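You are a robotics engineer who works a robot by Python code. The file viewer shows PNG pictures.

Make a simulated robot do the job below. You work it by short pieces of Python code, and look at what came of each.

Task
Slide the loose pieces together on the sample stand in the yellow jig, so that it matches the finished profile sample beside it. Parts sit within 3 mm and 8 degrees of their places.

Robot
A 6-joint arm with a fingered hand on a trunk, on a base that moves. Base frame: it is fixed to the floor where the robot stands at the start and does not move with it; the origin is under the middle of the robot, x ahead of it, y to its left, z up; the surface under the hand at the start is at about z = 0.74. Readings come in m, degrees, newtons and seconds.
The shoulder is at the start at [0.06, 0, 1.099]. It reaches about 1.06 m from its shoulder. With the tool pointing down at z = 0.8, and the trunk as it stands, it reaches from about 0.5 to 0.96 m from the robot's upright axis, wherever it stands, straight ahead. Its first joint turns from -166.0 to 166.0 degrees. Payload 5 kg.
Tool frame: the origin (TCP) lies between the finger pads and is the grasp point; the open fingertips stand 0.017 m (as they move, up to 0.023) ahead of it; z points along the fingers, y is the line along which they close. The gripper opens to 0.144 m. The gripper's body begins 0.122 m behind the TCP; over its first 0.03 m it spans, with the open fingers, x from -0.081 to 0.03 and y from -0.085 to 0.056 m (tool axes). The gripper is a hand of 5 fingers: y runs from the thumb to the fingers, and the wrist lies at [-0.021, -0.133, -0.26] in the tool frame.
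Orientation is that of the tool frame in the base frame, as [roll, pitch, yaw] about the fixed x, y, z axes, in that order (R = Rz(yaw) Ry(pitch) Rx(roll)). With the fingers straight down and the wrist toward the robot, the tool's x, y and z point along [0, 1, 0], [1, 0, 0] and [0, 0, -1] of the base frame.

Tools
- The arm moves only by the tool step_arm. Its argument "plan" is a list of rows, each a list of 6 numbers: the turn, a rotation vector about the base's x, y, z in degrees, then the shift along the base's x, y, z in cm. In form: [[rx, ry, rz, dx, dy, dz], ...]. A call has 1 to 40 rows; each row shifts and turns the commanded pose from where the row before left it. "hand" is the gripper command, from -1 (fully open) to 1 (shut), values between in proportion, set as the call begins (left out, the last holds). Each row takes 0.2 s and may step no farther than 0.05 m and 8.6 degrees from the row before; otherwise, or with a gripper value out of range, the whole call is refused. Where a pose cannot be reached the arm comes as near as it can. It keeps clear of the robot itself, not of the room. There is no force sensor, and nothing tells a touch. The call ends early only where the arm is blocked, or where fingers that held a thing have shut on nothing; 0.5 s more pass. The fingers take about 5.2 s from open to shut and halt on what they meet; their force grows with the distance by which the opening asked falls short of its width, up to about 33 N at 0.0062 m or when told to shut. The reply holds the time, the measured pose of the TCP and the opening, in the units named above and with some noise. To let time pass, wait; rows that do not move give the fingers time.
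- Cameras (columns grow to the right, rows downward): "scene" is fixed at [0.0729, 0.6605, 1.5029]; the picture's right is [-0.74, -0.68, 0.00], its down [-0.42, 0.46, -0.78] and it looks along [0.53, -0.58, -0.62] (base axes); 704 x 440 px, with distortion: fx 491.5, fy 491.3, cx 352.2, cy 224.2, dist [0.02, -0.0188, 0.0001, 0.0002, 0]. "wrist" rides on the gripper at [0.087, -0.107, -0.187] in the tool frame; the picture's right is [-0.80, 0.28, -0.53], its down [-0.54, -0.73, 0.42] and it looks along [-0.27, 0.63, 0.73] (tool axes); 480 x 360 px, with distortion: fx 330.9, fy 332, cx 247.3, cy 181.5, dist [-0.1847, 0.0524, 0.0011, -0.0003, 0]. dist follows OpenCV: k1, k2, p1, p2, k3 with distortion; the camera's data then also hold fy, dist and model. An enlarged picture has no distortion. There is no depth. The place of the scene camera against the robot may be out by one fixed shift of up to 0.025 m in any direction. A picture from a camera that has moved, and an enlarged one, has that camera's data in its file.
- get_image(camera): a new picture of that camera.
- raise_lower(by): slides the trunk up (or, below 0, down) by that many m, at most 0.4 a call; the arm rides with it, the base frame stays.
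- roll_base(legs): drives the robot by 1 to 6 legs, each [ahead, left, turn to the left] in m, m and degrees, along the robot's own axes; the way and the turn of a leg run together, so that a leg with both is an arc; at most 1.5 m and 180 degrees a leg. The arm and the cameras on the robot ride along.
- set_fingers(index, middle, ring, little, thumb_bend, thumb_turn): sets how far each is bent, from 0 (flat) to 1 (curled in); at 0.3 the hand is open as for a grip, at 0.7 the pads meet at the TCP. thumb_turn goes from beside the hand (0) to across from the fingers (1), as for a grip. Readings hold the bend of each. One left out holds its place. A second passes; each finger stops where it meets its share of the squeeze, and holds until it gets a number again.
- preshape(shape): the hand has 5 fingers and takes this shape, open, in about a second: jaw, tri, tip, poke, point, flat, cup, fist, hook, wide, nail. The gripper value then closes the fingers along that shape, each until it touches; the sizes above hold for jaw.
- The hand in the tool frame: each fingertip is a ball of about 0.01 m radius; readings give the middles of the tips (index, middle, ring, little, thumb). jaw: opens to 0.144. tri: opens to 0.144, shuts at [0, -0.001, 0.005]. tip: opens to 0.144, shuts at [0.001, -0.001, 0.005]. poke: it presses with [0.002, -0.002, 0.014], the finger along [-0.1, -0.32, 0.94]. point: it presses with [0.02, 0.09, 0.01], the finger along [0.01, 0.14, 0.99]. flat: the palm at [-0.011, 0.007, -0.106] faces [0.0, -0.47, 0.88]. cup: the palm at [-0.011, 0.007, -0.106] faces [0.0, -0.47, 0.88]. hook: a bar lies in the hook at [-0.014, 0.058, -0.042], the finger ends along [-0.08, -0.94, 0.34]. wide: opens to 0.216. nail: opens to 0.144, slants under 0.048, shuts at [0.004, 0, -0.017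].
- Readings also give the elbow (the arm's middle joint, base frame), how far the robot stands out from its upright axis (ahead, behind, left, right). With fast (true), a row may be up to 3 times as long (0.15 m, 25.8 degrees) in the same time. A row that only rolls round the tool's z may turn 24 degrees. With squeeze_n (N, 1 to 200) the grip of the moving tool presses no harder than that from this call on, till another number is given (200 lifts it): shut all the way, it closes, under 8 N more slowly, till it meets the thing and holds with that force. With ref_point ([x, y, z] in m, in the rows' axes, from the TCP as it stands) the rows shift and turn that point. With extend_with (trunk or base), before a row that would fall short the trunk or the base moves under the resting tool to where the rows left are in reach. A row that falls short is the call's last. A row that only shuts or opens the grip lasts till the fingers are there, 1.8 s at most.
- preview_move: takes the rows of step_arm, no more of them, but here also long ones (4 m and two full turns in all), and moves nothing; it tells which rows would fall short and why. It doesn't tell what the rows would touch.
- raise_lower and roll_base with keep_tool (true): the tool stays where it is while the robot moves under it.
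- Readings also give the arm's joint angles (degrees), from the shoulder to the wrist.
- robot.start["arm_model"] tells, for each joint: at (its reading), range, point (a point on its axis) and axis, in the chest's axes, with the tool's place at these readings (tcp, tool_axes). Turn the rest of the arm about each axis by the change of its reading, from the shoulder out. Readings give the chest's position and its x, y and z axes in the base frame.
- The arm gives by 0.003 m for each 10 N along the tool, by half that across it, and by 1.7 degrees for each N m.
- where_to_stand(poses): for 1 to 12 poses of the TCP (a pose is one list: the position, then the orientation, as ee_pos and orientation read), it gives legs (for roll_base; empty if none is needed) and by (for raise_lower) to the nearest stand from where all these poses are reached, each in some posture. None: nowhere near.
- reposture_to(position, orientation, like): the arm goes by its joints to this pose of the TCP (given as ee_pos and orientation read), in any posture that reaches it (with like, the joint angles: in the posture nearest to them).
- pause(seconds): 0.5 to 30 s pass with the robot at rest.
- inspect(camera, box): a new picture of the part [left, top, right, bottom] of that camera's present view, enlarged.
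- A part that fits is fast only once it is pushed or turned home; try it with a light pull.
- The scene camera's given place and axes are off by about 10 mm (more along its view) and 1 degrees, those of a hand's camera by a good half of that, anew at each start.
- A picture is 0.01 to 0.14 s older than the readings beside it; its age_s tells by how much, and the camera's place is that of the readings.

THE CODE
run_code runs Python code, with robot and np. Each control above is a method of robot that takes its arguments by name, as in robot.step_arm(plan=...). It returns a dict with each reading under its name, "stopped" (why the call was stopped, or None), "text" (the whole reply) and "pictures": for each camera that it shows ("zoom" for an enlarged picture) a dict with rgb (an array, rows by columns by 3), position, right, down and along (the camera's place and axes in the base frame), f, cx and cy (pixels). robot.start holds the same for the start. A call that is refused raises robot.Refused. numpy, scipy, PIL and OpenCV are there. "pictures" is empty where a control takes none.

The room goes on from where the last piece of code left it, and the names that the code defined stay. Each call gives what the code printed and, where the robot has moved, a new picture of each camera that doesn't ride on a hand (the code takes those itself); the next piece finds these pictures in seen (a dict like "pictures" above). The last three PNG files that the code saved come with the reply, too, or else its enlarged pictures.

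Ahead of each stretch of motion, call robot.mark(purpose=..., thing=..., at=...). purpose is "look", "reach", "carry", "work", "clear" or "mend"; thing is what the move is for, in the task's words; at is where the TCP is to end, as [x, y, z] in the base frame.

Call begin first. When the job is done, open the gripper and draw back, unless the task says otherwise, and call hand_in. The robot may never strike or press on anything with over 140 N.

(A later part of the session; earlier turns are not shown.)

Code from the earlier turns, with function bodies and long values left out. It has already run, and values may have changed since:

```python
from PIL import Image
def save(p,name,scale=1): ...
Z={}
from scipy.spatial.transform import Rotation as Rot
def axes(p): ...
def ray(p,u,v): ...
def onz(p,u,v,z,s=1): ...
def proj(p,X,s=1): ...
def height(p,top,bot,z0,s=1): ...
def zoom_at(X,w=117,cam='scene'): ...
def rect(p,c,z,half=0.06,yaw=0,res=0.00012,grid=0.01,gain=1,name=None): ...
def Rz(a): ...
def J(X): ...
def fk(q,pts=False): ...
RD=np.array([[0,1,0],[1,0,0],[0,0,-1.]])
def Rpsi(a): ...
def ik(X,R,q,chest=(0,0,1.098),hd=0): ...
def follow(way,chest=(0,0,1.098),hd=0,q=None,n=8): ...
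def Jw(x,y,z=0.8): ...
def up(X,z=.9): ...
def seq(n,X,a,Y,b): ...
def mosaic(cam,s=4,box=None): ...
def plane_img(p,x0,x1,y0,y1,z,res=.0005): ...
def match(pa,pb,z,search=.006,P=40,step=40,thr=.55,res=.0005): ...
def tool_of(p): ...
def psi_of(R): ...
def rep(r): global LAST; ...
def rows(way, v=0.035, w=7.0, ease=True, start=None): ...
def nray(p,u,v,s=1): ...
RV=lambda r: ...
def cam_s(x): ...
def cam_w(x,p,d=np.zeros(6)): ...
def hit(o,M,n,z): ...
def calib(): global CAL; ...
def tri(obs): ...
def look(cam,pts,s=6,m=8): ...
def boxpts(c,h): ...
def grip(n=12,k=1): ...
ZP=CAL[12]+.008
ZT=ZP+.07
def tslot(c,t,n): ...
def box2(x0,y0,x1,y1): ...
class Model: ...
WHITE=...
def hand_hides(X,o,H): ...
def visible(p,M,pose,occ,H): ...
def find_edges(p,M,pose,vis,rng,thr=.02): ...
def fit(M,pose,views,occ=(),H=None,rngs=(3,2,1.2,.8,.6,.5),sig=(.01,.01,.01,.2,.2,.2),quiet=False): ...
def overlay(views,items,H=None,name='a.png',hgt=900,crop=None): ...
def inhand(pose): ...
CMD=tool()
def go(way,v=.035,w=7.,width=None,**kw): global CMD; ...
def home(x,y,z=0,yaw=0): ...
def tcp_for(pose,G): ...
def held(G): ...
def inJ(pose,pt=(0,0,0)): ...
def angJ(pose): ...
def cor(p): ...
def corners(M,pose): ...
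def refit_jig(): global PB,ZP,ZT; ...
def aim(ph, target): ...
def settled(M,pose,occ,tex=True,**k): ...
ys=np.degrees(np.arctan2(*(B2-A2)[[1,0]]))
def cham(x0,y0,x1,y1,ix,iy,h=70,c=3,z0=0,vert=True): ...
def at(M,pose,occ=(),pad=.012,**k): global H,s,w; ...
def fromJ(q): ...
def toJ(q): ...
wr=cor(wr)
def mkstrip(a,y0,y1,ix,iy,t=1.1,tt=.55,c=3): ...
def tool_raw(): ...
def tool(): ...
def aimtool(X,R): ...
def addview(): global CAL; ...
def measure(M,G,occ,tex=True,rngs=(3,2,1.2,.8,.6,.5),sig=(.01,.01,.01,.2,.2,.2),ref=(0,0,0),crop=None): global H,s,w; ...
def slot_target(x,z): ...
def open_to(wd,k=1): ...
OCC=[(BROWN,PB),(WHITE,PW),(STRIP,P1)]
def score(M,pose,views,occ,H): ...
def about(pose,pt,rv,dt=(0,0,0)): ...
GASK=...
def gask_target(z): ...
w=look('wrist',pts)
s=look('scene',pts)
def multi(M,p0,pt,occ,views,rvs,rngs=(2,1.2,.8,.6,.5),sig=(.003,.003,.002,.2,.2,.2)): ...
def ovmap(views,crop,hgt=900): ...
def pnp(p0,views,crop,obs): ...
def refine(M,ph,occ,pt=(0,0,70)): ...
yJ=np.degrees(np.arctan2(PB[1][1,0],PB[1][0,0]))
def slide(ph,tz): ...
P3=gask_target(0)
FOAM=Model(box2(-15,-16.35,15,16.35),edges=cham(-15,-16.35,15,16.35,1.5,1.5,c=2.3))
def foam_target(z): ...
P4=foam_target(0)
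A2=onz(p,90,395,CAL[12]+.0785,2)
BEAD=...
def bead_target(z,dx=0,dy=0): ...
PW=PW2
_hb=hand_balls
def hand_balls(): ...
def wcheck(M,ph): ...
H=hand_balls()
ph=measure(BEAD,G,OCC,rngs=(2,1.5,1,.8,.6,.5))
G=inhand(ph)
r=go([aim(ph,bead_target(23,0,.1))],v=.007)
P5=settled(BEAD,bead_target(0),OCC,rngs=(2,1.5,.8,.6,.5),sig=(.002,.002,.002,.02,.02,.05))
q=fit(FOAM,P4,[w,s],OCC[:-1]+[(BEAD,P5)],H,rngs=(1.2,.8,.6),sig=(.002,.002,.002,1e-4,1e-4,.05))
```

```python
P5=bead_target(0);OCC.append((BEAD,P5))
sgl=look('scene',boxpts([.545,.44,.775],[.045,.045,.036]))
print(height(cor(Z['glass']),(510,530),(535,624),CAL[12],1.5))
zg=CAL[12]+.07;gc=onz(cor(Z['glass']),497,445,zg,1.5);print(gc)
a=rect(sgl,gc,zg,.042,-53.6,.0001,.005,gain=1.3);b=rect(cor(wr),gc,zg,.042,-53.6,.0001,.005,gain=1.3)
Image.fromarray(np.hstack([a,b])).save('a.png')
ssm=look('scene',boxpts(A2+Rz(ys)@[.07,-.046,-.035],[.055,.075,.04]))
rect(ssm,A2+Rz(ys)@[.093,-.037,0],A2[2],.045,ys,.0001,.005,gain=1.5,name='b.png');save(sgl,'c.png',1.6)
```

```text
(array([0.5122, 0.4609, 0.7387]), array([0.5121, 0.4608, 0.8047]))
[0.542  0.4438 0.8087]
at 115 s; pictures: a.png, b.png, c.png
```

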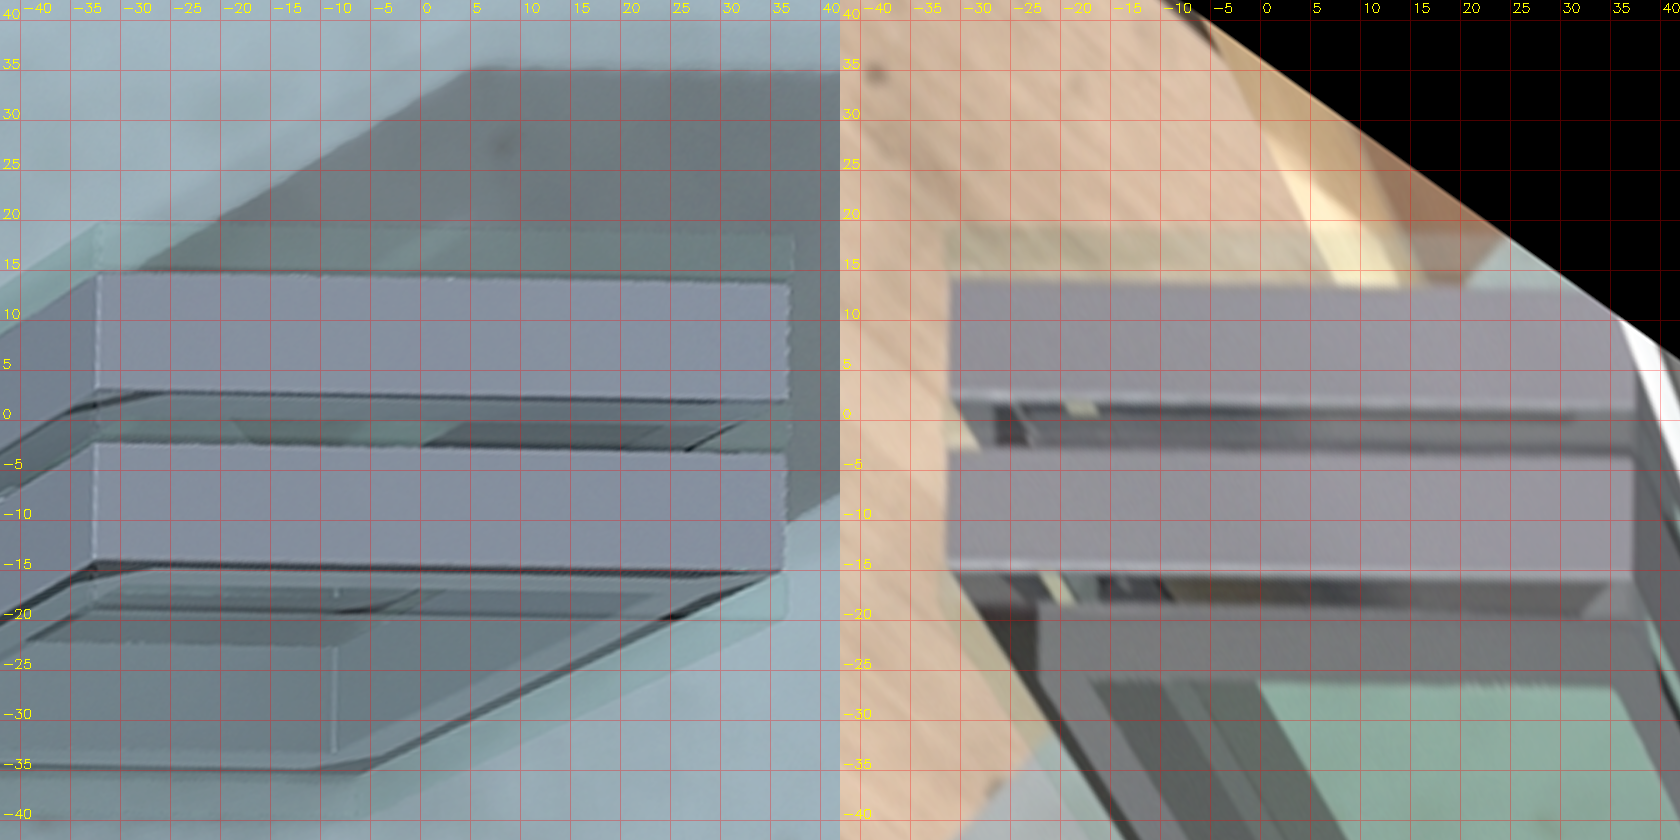

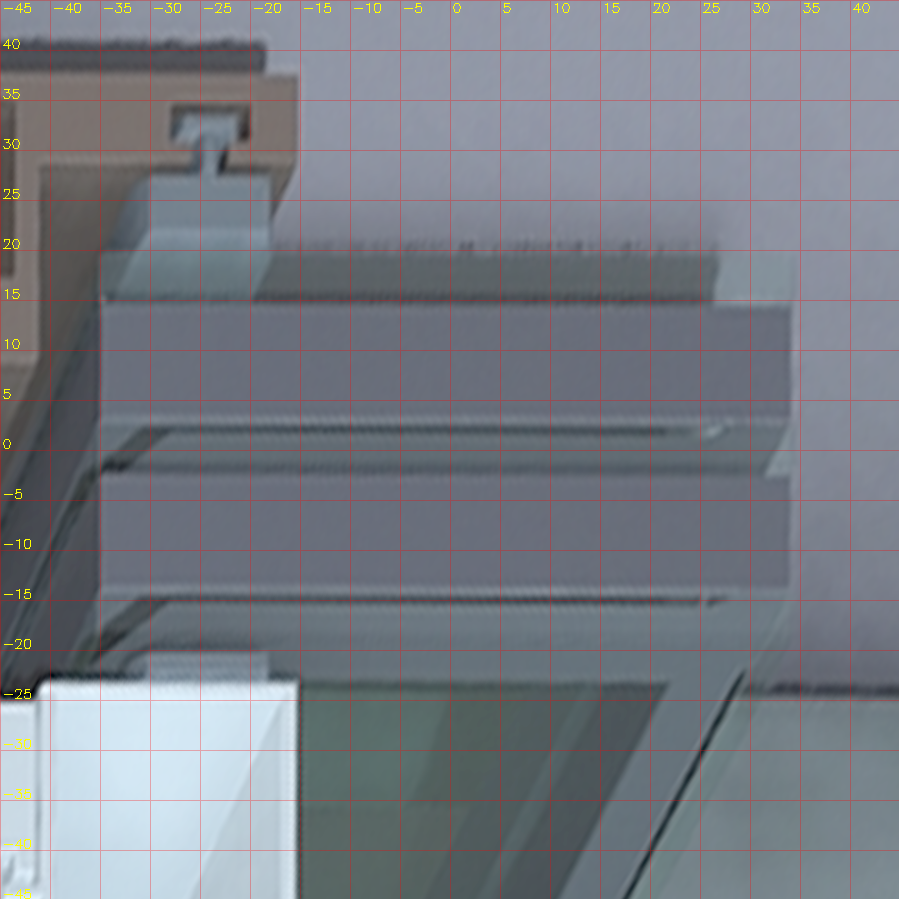

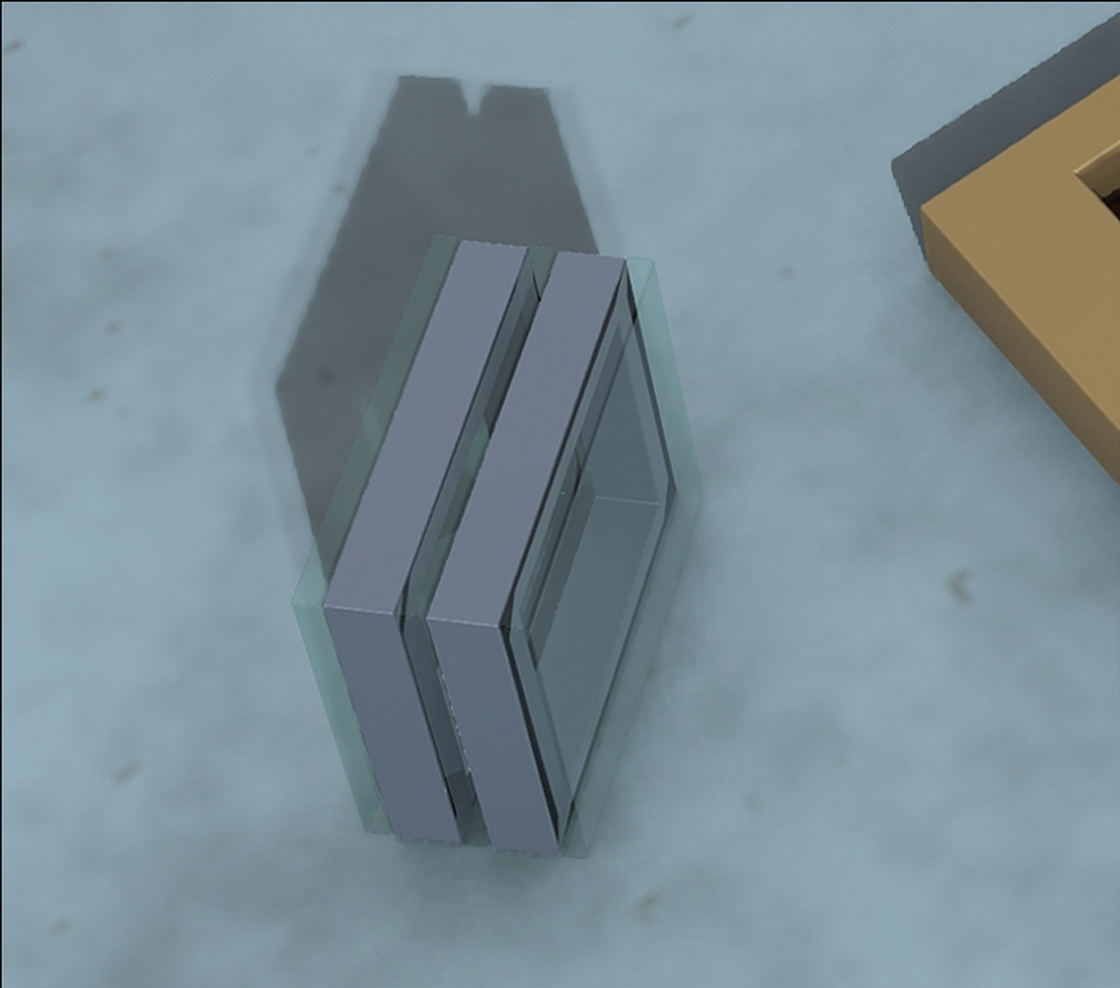

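```python
GLASS=Model(box2(-34.5,-14.35,34.5,14.35),edges=list(Model(box2(-34.5,2.65,34.5,14.35)).E)+list(Model(box2(-34.5,-14.35,34.5,-2.65)).E))
PL=fit(GLASS,(np.r_[gc[:2],CAL[12]]+Rz(-53.6)@[.0022,-.0002,0],Rz(-54.4)),[sgl,cor(wr)],rngs=(1.2,.8,.6),sig=(.003,.003,1e-5,1e-4,1e-4,.05));yg=Rot.from_matrix(PL[1]).as_euler('xyz',True)[2];print(PL[0],yg)
Rg=Rz(yg+90-1)@Rot.from_euler('y',-1.,degrees=True).as_matrix()@RD
Xg=PL[0]+PL[1]@[.0115,0,.056]-Rg@[0,-.002,.005];X0,R0=CMD
Xm=up((X0+Xg)/2,.88);Rm=Rpsi(-76)
robot.mark(purpose='reach',thing='glass unit',at=list(Xg))
go([(X0+[0,.005,.025],None),(Xm,Rm)],v=.03,w=7.5,width=.1)
rep(robot.preshape(shape='tri'))
go([(up(Xg,.86),Rg),(up(Xg,.836),None)],v=.03,w=7.5,width=.058)
addview()
q=at(GLASS,PL,rngs=(2,1.2,.8,.6,.5),sig=(.003,.003,.00001,.001,.001,.02));print(score(GLASS,q,[w,s],[],H))
```

```text
fit n [615, 485] med px 0.46 inl 0.90
[0.5436 0.4418 0.7381] -54.49746041856544
t 119.0 stop None ee [0.5224, 0.2916, 0.8807] [-179.7, 0.5, 13.9] cam-tcp [0.5228 0.2921 0.8808] psi -76.11 z [-0.0075  0.0019 -1.    ] w 0.1005 
 bend [0.42, 0.93, 0.95, 0.96, 0.41, 0.99] tips [[0.4, 60.5, 5.6], [-12.7, -4.9, -67.1], [-35.1, -10.1, -78.5], [-51.0, -12.8, -87.8], [0.3, -61.6, 4.1]] q [-51.2, 26.5, 0.0, 88.1, -63.4, 109.4, 98.2]
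 err mm [0.2809 3.5162 0.7607] deg [ 0.1064  0.431  -0.1093]
t 119.9 stop None ee [0.5225, 0.2913, 0.8807] [-179.7, 0.4, 13.9] cam-tcp [0.5229 0.2919 0.8808] psi -76.23 z [-0.0067  0.0025 -1.    ] w 0.135 
 bend [0.31, 0.33, 0.95, 0.96, 0.32, 0.98] tips [[11.9, 80.9, 4.9], [-12.5, 77.4, 5.8], [-35.1, -10.1, -78.5], [-51.0, -12.8, -87.8], [0.3, -82.0, 3.1]] q [-51.2, 26.5, 0.0, 88.1, -63.4, 109.4, 98.3]
t 124.3 stop None ee [0.5498, 0.4366, 0.8379] [179.6, 0.3, 124.5] cam-tcp [0.5491 0.436  0.8374] psi 34.58 z [ 0.0094  0.0012 -1.    ] w 0.0583 
 bend [0.54, 0.54, 0.95, 0.96, 0.54, 1.0] tips [[12.0, 39.0, 5.7], [-11.5, 38.4, 5.8], [-35.1, -10.1, -78.5], [-52.8, -12.2, -88.1], [0.5, -40.2, 4.4]] q [-48.0, 19.4, 0.0, 105.4, -30.7, 23.5, 28.1]
 err mm [-2.7892  2.499   1.4334] deg [-0.496   0.284   0.0721]
matches 41 inliers 36 rms mm 0.22 mean shift [ 5.7761 -2.9428]
view corr [ 0.5383 -0.62   -0.1614 -0.2794  0.2041 -1.4827]
fit n [526, 587] med px 0.56 inl 0.83
[0.5439 0.4419 0.7381] [  0.3811   0.062  -54.4656] top in tool [ 8.6859 -1.7684 29.1283]
0.7908611599297012
at 124 s; pictures: scene, a.png
```

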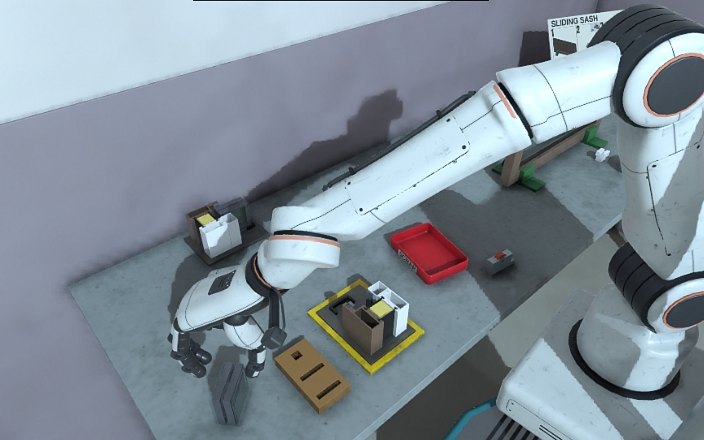

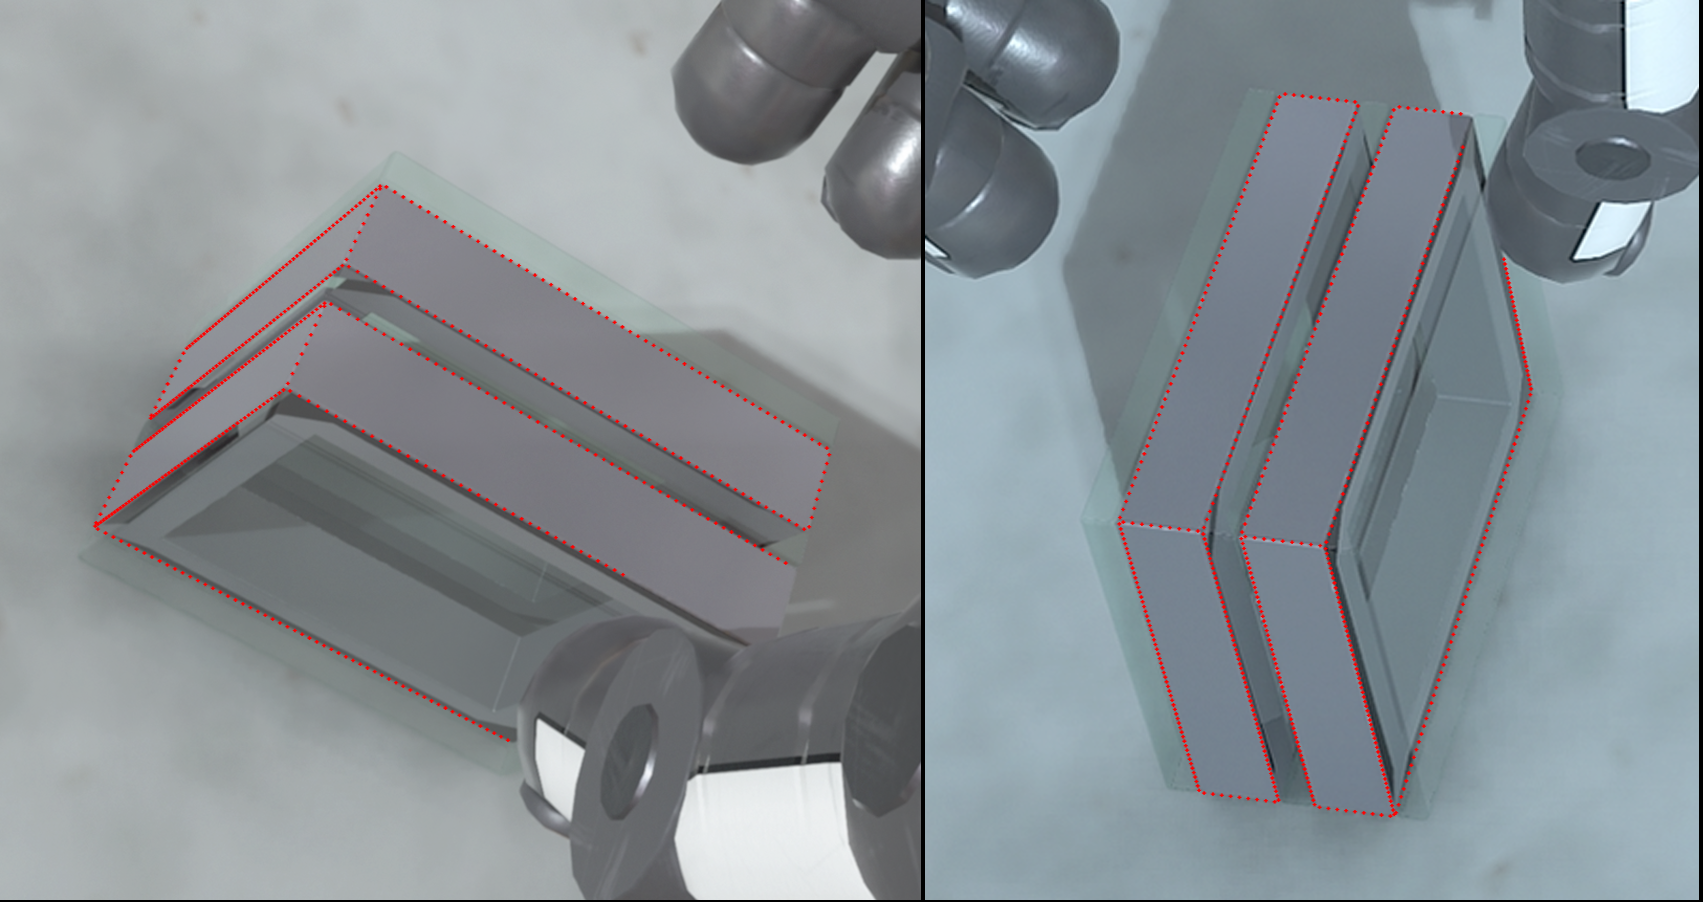

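```python
sj=look('scene',np.vstack([corners(m,p) for m,p in OCC]+[home(140,0)[0],home(140,-70)[0]]))
P5=fit(BEAD,P5,[sj],OCC[:-1],rngs=(1,.6,.5),sig=(.003,.003,1e-5,1e-4,1e-4,.05));print('bead',inJ(P5),angJ(P5));OCC[-1]=(BEAD,P5)
g3=fit(GASK,P3,[sj],[OCC[0]],rngs=(.8,.6,.5),sig=(.003,.003,1e-5,1e-4,1e-4,.1));print('gasket',inJ(g3),angJ(g3))
a=rect(sj,home(68,-37)[0],ZT,.03,yJ,.00008,.005);b=rect(cor(Z['jig2']),home(120,-37)[0],ZP+.0075,.03,yJ,.00008,.005,gain=1.5)
Image.fromarray(np.hstack([a,b])).save('b.png');print(height(cor(Z['jig2']),(186,405),(188,447),ZP,2))
Xg=q[0]+q[1]@[.0115,0,.056]-Rg@[0,-.002,.005]
go([aimtool(up(Xg,.825),Rg),aimtool(Xg,Rg)],v=.012)
q=at(GLASS,q,both=False,rngs=(2,1.2,.8,.6,.5),sig=(.003,.003,.0005,.003,.003,.02));sc=score(GLASS,q,[w],[],H);g=inhand(q);e=(g[0]+g[1]@[.0115,0,.056])*1000;print(sc,e)
if sc>.6 and abs(e[0])<2.5:
    grip(18);addview()
    q=at(GLASS,q,rngs=(3,2,1.2,.8,.6,.5),sig=(.003,.003,.002,.05,.05,.1));print(inhand(q),score(GLASS,q,[w,s],[],H))
```

```text
fit n [186] med px 0.29 inl 0.95
bead [ 64.5724 -76.0767  -0.2154] [-0.0003  0.     -0.7052]
fit n [47] med px 0.18 inl 1.00
gasket [68.4037 -5.104  -0.    ] [-0.     -0.      0.5386]
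(array([0.5485, 0.1938, 0.7474]), array([0.5486, 0.1938, 0.755 ]))
t 125.9 stop None ee [0.5527, 0.4345, 0.7987] [179.2, 0.2, 124.5] cam-tcp [0.5519 0.4343 0.7983] psi 34.50 z [ 0.0143  0.0074 -0.9999] w 0.0583 
 bend [0.54, 0.54, 0.95, 0.96, 0.54, 1.0] tips [[12.0, 39.0, 5.7], [-11.5, 38.4, 5.8], [-35.1, -10.1, -78.5], [-52.8, -12.2, -88.1], [0.5, -40.2, 4.4]] q [-47.7, 22.5, 0.0, 107.3, -36.9, 17.7, 37.5]
 err mm [-2.216   2.7828  0.4083] deg [-0.6558  0.3007 -0.0153]
fit n [539] med px 0.64 inl 0.68
[0.5434 0.443  0.7379] [  0.5667   0.2048 -54.3917] top in tool [11.7659 -2.6059 -9.7115]
0.6391941391941391 [ 0.3493 -2.4706  4.3559]
t 127.8 stop None ee [0.5525, 0.4348, 0.7984] [179.2, 0.2, 124.5] cam-tcp [0.5517 0.4344 0.7979] psi 34.51 z [ 0.0143  0.007  -0.9999] w 0.034 
 bend [0.62, 0.62, 0.99, 1.0, 0.6, 1.0] tips [[13.0, 23.6, 5.7], [-13.8, 26.2, 5.4], [-34.9, -9.8, -87.1], [-51.6, -10.0, -95.0], [0.6, -30.0, 4.4]] q [-47.7, 22.6, 0.0, 107.3, -37.1, 17.7, 37.6]
matches 35 inliers 35 rms mm 0.22 mean shift [ 4.7816 -2.3914]
view corr [ 0.4797 -0.7336  0.4663 -0.6291 -0.2583 -0.9523]
fit n [498, 551] med px 0.54 inl 0.79
[0.5444 0.4418 0.7379] [  0.338    0.1708 -53.4861] top in tool [10.8355 -2.1026 -9.6828]
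(array([ 0.0113, -0.0028,  0.0603]), array([[-0.9993,  0.0359, -0.0062],
       [ 0.0359,  0.9993,  0.0098],
       [ 0.0066,  0.0096, -0.9999]])) 0.7471910112359551
at 128 s; pictures: scene, b.png, a.png
```

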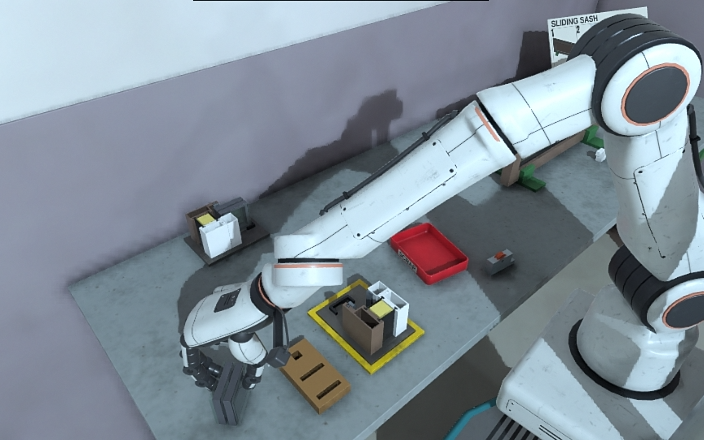

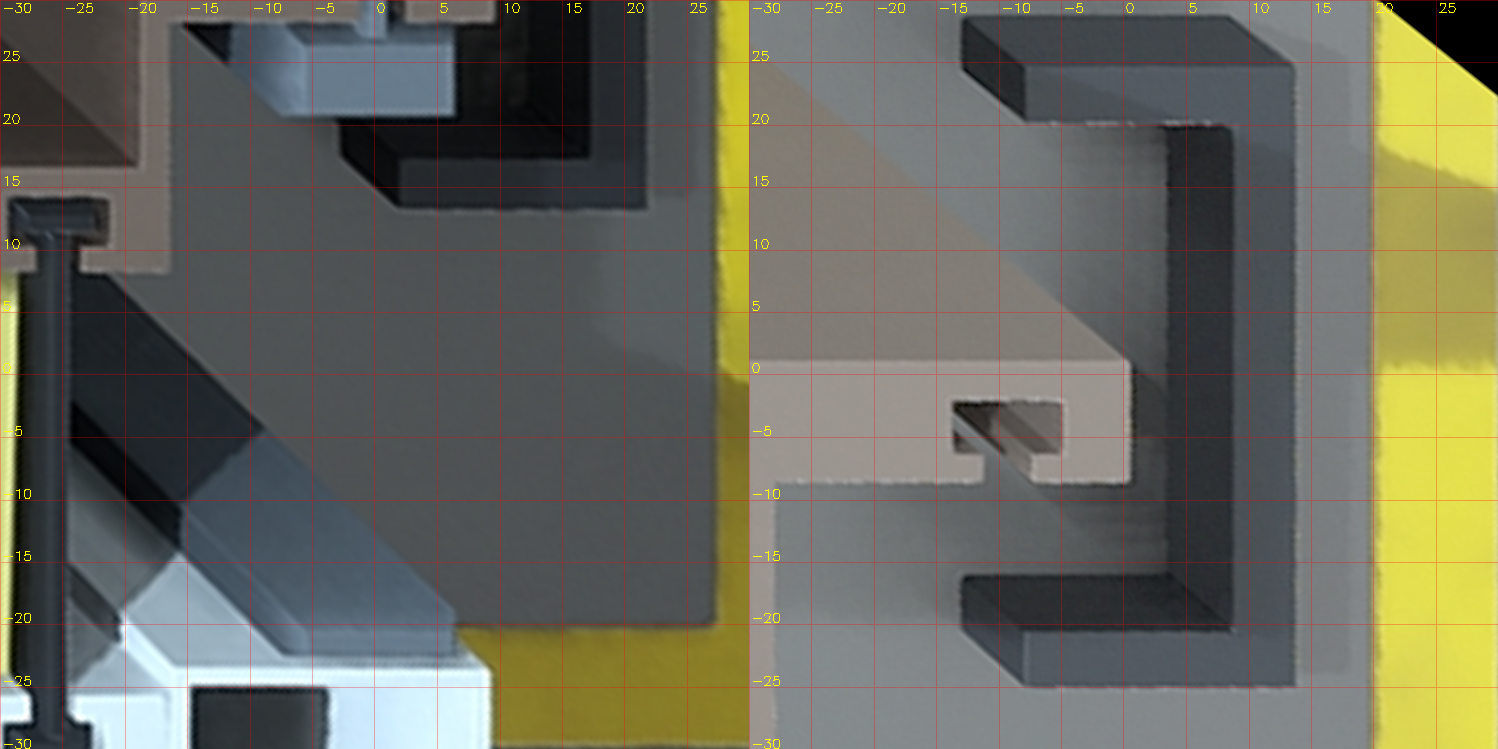

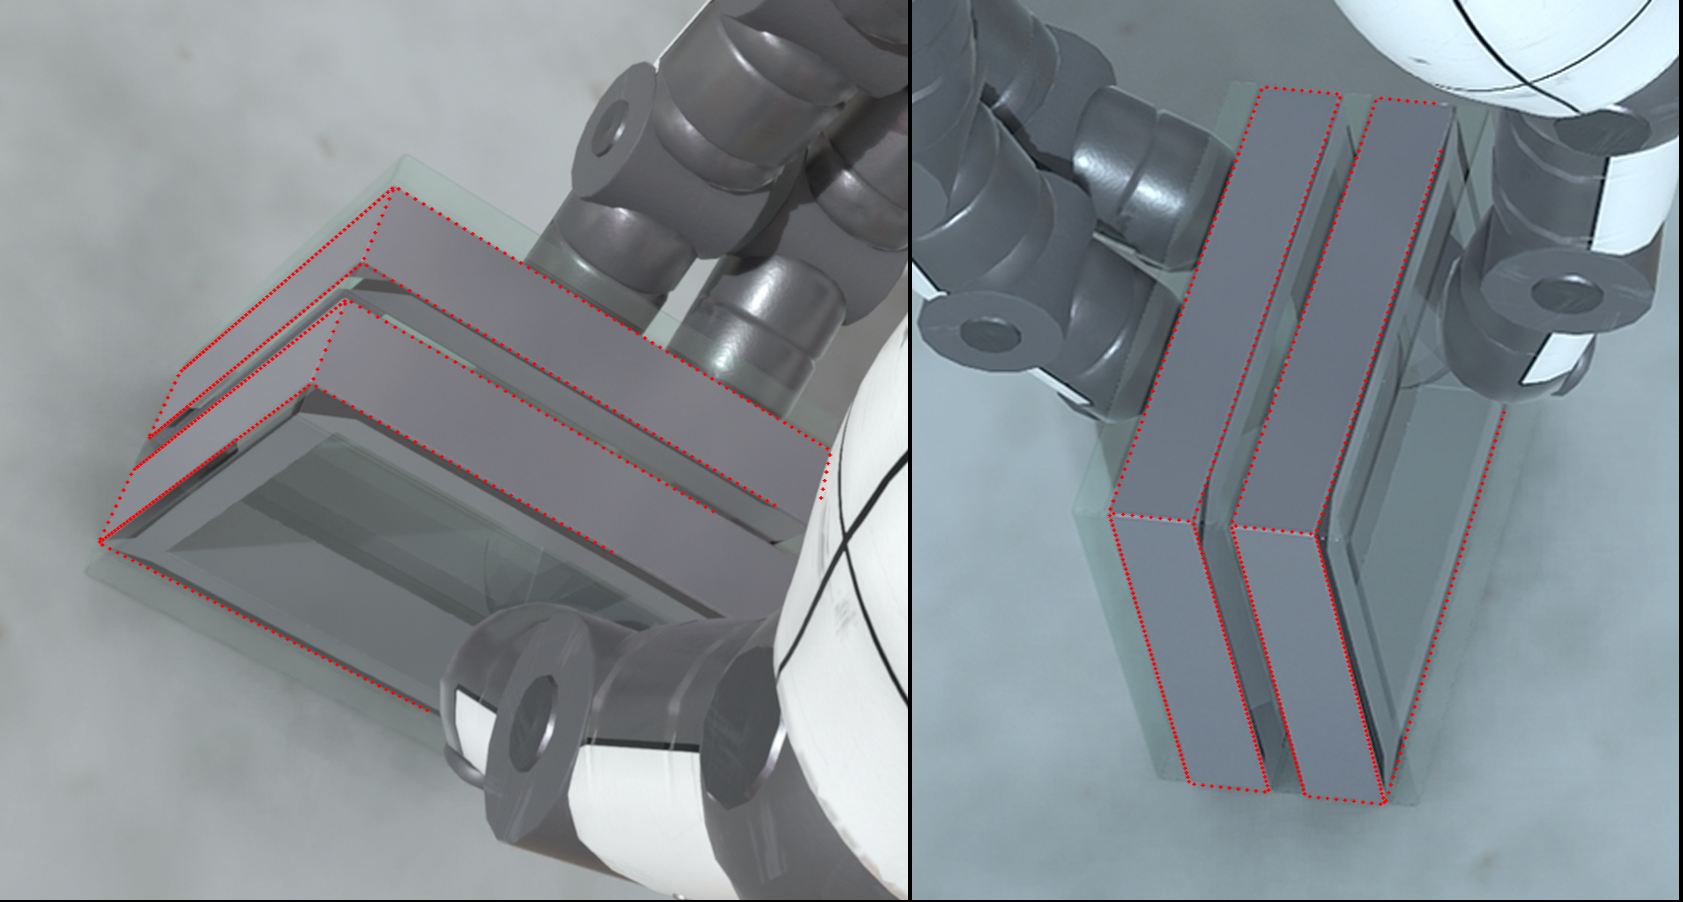

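```python
def mkglass(h,L=34.5,a=2.65,b=14.35):return Model(box2(-L,-b,L,b),h=h,edges=list(Model(box2(-L,a,L,b),h=h).E)+list(Model(box2(-L,-b,L,-a),h=h).E))
C=[]
for h in(69,69.5,70):
    for L,a,b in[(34.5,2.65,14.35),(34.25,2.5,14.3),(34.5,2.5,14.5)]:
        M=mkglass(h,L,a,b);qq=fit(M,about(q,(0,0,0),(0,0,0),(0,0,70-h)),[w,s],[],H,rngs=(.8,.6,.5),quiet=True);C.append((score(M,qq,[w,s],[],H),M,qq));print(h,L,a,b,'%.2f'%C[-1][0],qq[0],Rot.from_matrix(qq[1]).as_euler('xyz',True))
_,GLASS,q=max(C,key=lambda c:c[0])
def glass_target(z,y=-37.05):return home(93.1,y,z)
G=inhand(q);X0,R0=CMD;Xh,Rh=tcp_for(glass_target(80),G)
robot.mark(purpose='carry',thing='glass unit',at=list(tcp_for(glass_target(0),G)[0]))
go([(up(X0,.86),None),(up(X0*.75+Xh*.25,.895),Rz(8)@R0),(up(Xh,.9),Rh),(Xh,None)],v=.025,w=5)
ph=measure(GLASS,G,OCC);print(inhand(ph),score(GLASS,ph,[w,s],OCC,H));wcheck(GLASS,ph)
```

```text
69 34.5 2.65 14.35 0.76 [0.544  0.4417 0.7389] [  0.0204   0.294  -53.5056]
69 34.25 2.5 14.3 0.70 [0.5444 0.4421 0.7393] [  0.7139   0.077  -53.5111]
69 34.5 2.5 14.5 0.80 [0.5442 0.4418 0.7388] [  0.0848   0.2695 -53.497 ]
69.5 34.5 2.65 14.35 0.77 [0.5442 0.4417 0.7385] [  0.1856   0.2199 -53.4942]
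69.5 34.25 2.5 14.3 0.73 [0.5438 0.4419 0.7389] [  0.2499   0.1633 -53.5793]
69.5 34.5 2.5 14.5 0.79 [0.5443 0.4418 0.7383] [  0.2122   0.2083 -53.5125]
70 34.5 2.65 14.35 0.75 [0.5444 0.4418 0.7379] [  0.3411   0.1714 -53.4875]
70 34.25 2.5 14.3 0.75 [0.544  0.4419 0.7385] [  0.4229   0.1101 -53.5635]
70 34.5 2.5 14.5 0.74 [0.5444 0.4418 0.7378] [  0.2621   0.1667 -53.5208]
t 131.5 stop None ee [0.5369, 0.1731, 0.8895] [179.6, 0.5, 171.4] cam-tcp [0.5349 0.1731 0.8892] psi 81.46 z [ 0.0072  0.0089 -0.9999] w 0.0333 
 bend [0.62, 0.62, 1.0, 1.0, 0.6, 1.0] tips [[14.1, 24.5, 5.7], [-11.7, 26.6, 4.6], [-34.5, -6.9, -93.4], [-52.3, -7.6, -100.0], [0.6, -30.0, 4.4]] q [-10.1, 4.1, 0.0, 117.2, 27.9, 63.5, -114.6]
 err mm [-3.1026  0.8425  2.1741] deg [-0.2275  0.1425 -0.206 ]
matches 55 inliers 46 rms mm 0.21 mean shift [12.4991 -3.9423]
view corr [ 0.5777 -0.214  -0.1783  0.3498 -1.9822 -1.9442]
fit n [509, 510] med px 0.57 inl 0.80
brown check [-0.1946 -0.0562  0.0012]
brown check [-0.0622  0.0127  0.0004]
part [ 91.2535 -37.2455  81.9279] [-0.4609 -1.1868 -0.2557]
(array([ 0.0106, -0.0033,  0.0596]), array([[-0.9992,  0.0368,  0.0132],
       [ 0.037 ,  0.9992,  0.0179],
       [-0.0125,  0.0184, -0.9998]])) 0.7725118483412322
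white check [-0.1586  0.3312 -0.0036]
white check [0.0496 0.0819 0.0007]
at 131 s; pictures: scene, a.png
```

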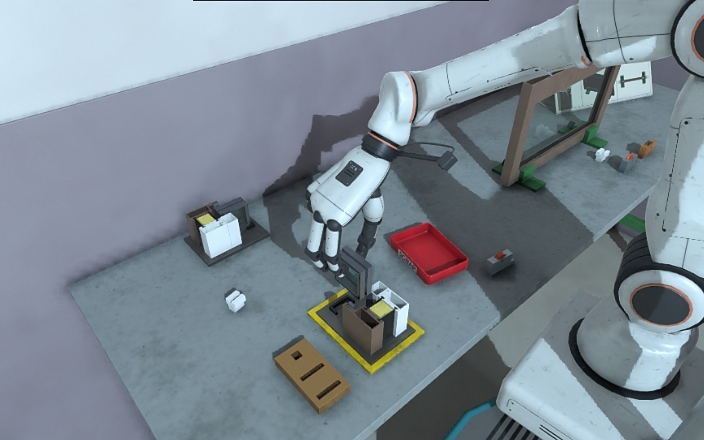

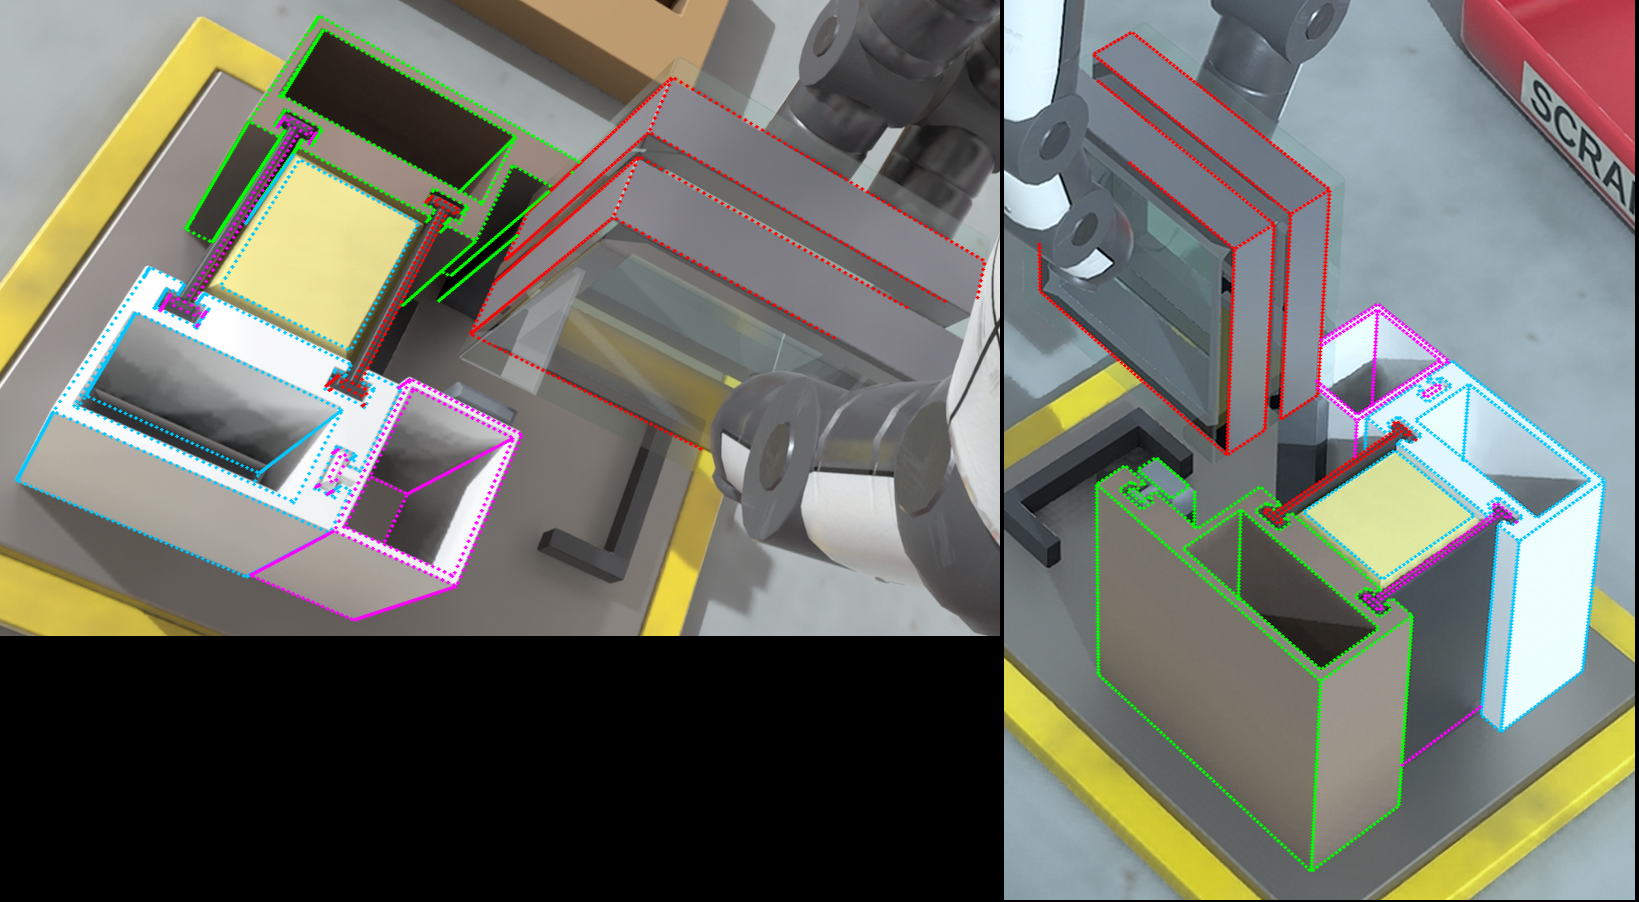

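```python
a=rect(w,home(68,-57)[0],ZT,.014,yJ,.00005,.001,gain=1.3);b=rect(w,home(56,-40)[0],ZP,.014,yJ,.00005,.001,gain=2);c=rect(w,home(122,-54)[0],ZP+.0076,.014,yJ,.00005,.001,gain=1.6)
Image.fromarray(np.hstack([a,b,c])).save('b.png')
G=inhand(ph)
go([aim(ph,glass_target(77)),aim(ph,glass_target(72.3))],v=.004)
ph=measure(GLASS,G,OCC,rngs=(1.5,1,.8,.6,.5));wcheck(GLASS,ph);print(inJ(ph,(-24.5,0,0)))
```

```text
t 132.8 stop None ee [0.5414, 0.1745, 0.8787] [179.2, -0.2, 171.9] cam-tcp [0.5406 0.1726 0.8787] psi 81.84 z [-0.001   0.0161 -0.9999] w 0.0333 
 bend [0.62, 0.62, 1.0, 1.0, 0.6, 1.0] tips [[12.8, 23.9, 6.3], [-11.6, 24.8, 4.4], [-34.5, -6.9, -93.4], [-52.3, -7.6, -100.0], [1.0, -30.1, 4.4]] q [-9.7, 6.1, 0.0, 116.7, 29.0, 63.4, -116.2]
 err mm [-0.4927  0.9332  1.4554] deg [-0.4094 -0.521  -0.0677]
matches 55 inliers 55 rms mm 0.19 mean shift [11.3785 -3.5028]
view corr [-0.7539  1.0071 -0.553  -0.1436 -0.2061 -2.4203]
fit n [507, 516] med px 0.46 inl 0.82
brown check [-0.1672  0.0695 -0.0002]
brown check [-0.1439  0.0711  0.0008]
part [ 94.2999 -35.6026  71.3363] [ 0.0123 -0.5301 -0.9603]
white check [-0.2203  0.4153  0.0009]
white check [-0.0493  0.1312  0.0006]
[ 69.8044 -35.192   71.1096]
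at 133 s; pictures: scene, b.png, a.png
```

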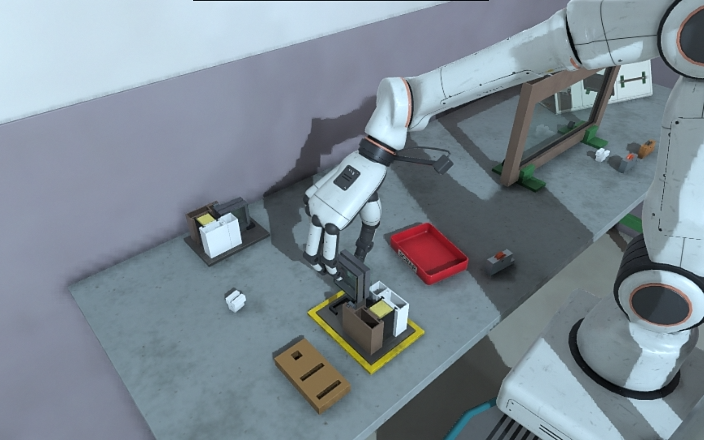

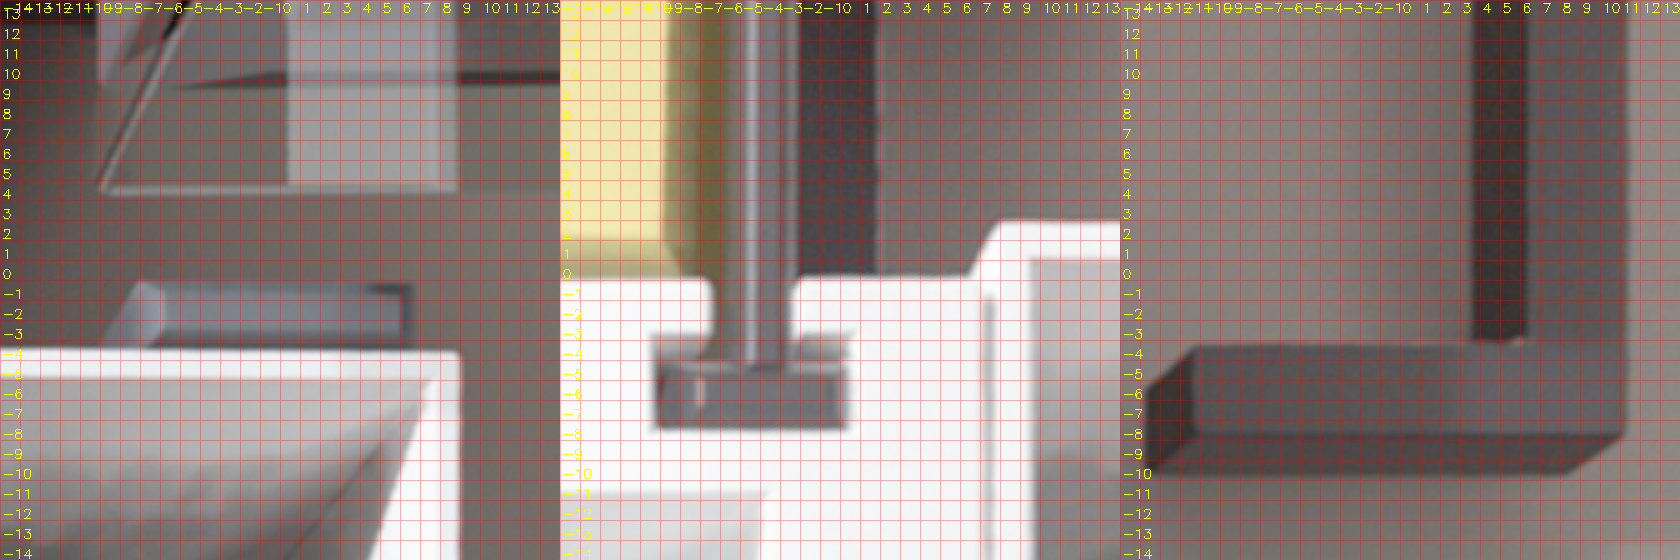

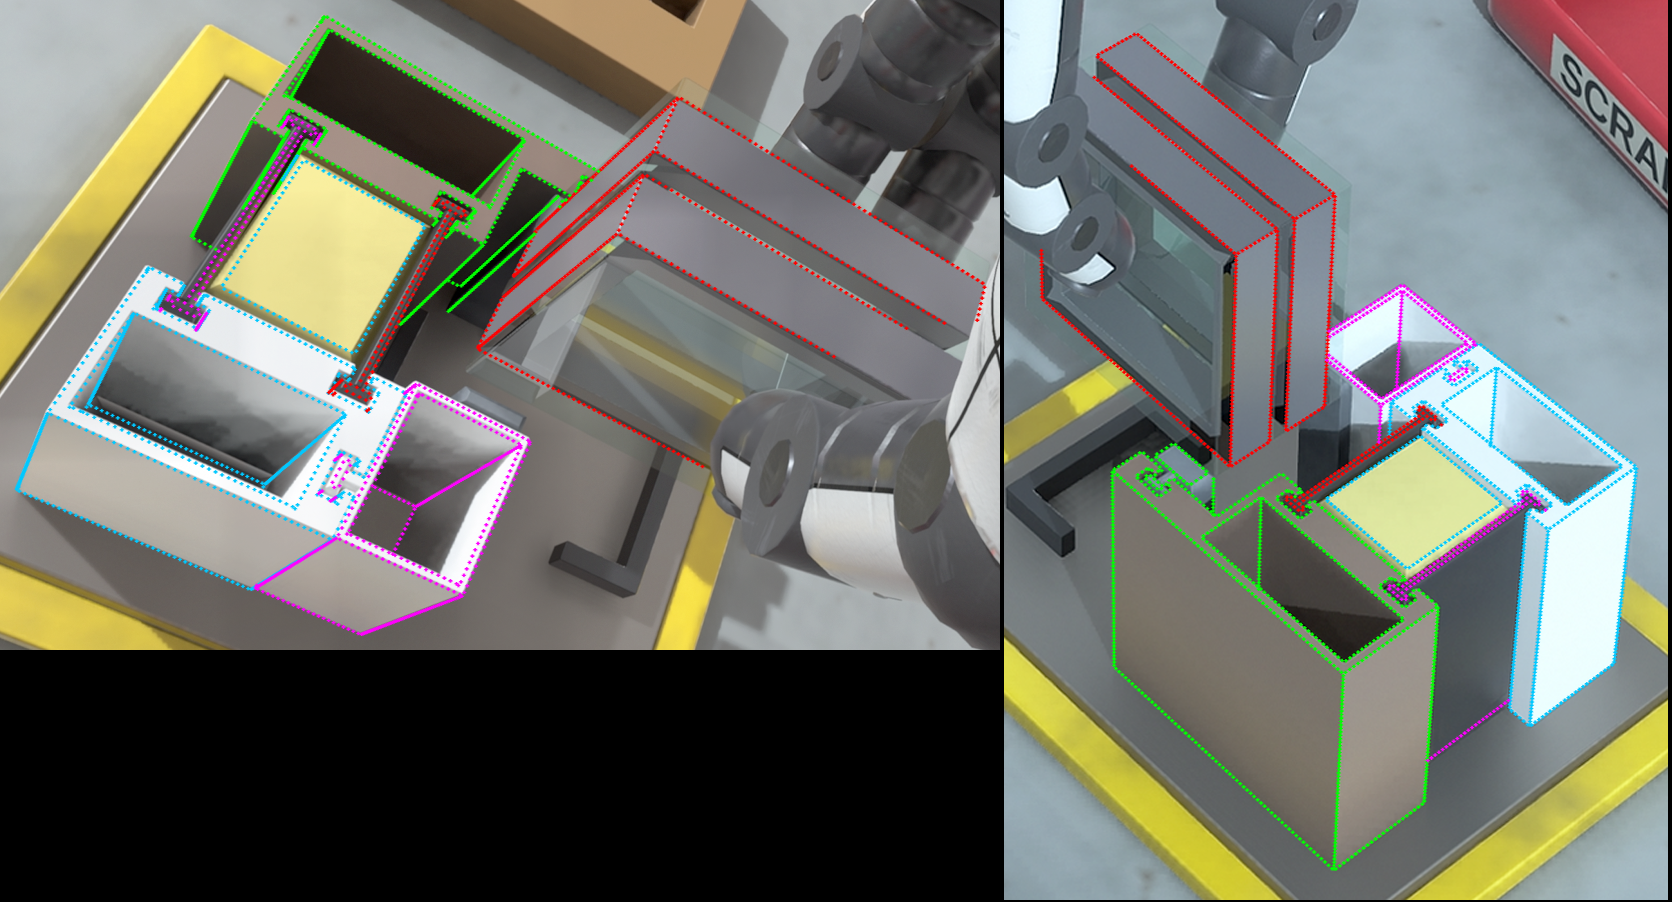

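```python
G=inhand(ph)
go([aim(ph,glass_target(71.6,-36.9))],v=.002)
ph=measure(GLASS,G,OCC,rngs=(1.5,1,.8,.6,.5));wcheck(GLASS,ph);print(inJ(ph,(-24.5,0,0)))
```

```text
t 133.4 stop None ee [0.5393, 0.1734, 0.8778] [179.3, -0.9, 172.8] cam-tcp [0.5385 0.1729 0.8789] psi 82.72 z [-0.0142  0.0179 -0.9997] w 0.0333 
 bend [0.62, 0.62, 1.0, 1.0, 0.6, 1.0] tips [[12.8, 23.9, 6.3], [-11.6, 24.8, 4.4], [-34.5, -6.9, -93.4], [-52.3, -7.6, -100.0], [1.0, -30.1, 4.4]] q [-9.5, 6.8, 0.0, 116.0, 28.1, 65.0, -117.0]
 err mm [-1.7245  2.2552  1.5059] deg [-0.3374 -0.3139 -0.1307]
matches 53 inliers 53 rms mm 0.18 mean shift [10.2191 -0.9483]
view corr [ 0.3537 -0.3421 -1.1747 -1.6692 -1.4546 -0.6094]
fit n [510, 501] med px 0.55 inl 0.79
brown check [-0.2385  0.018  -0.0012]
brown check [-0.1176  0.0504  0.0013]
part [ 92.9161 -36.9866  71.0109] [-0.0396  0.1179  0.0228]
white check [-0.2936  0.3714  0.0017]
white check [-0.0002  0.0688  0.001 ]
[ 68.4162 -36.9963  71.0613]
at 133 s; pictures: scene, a.png
```

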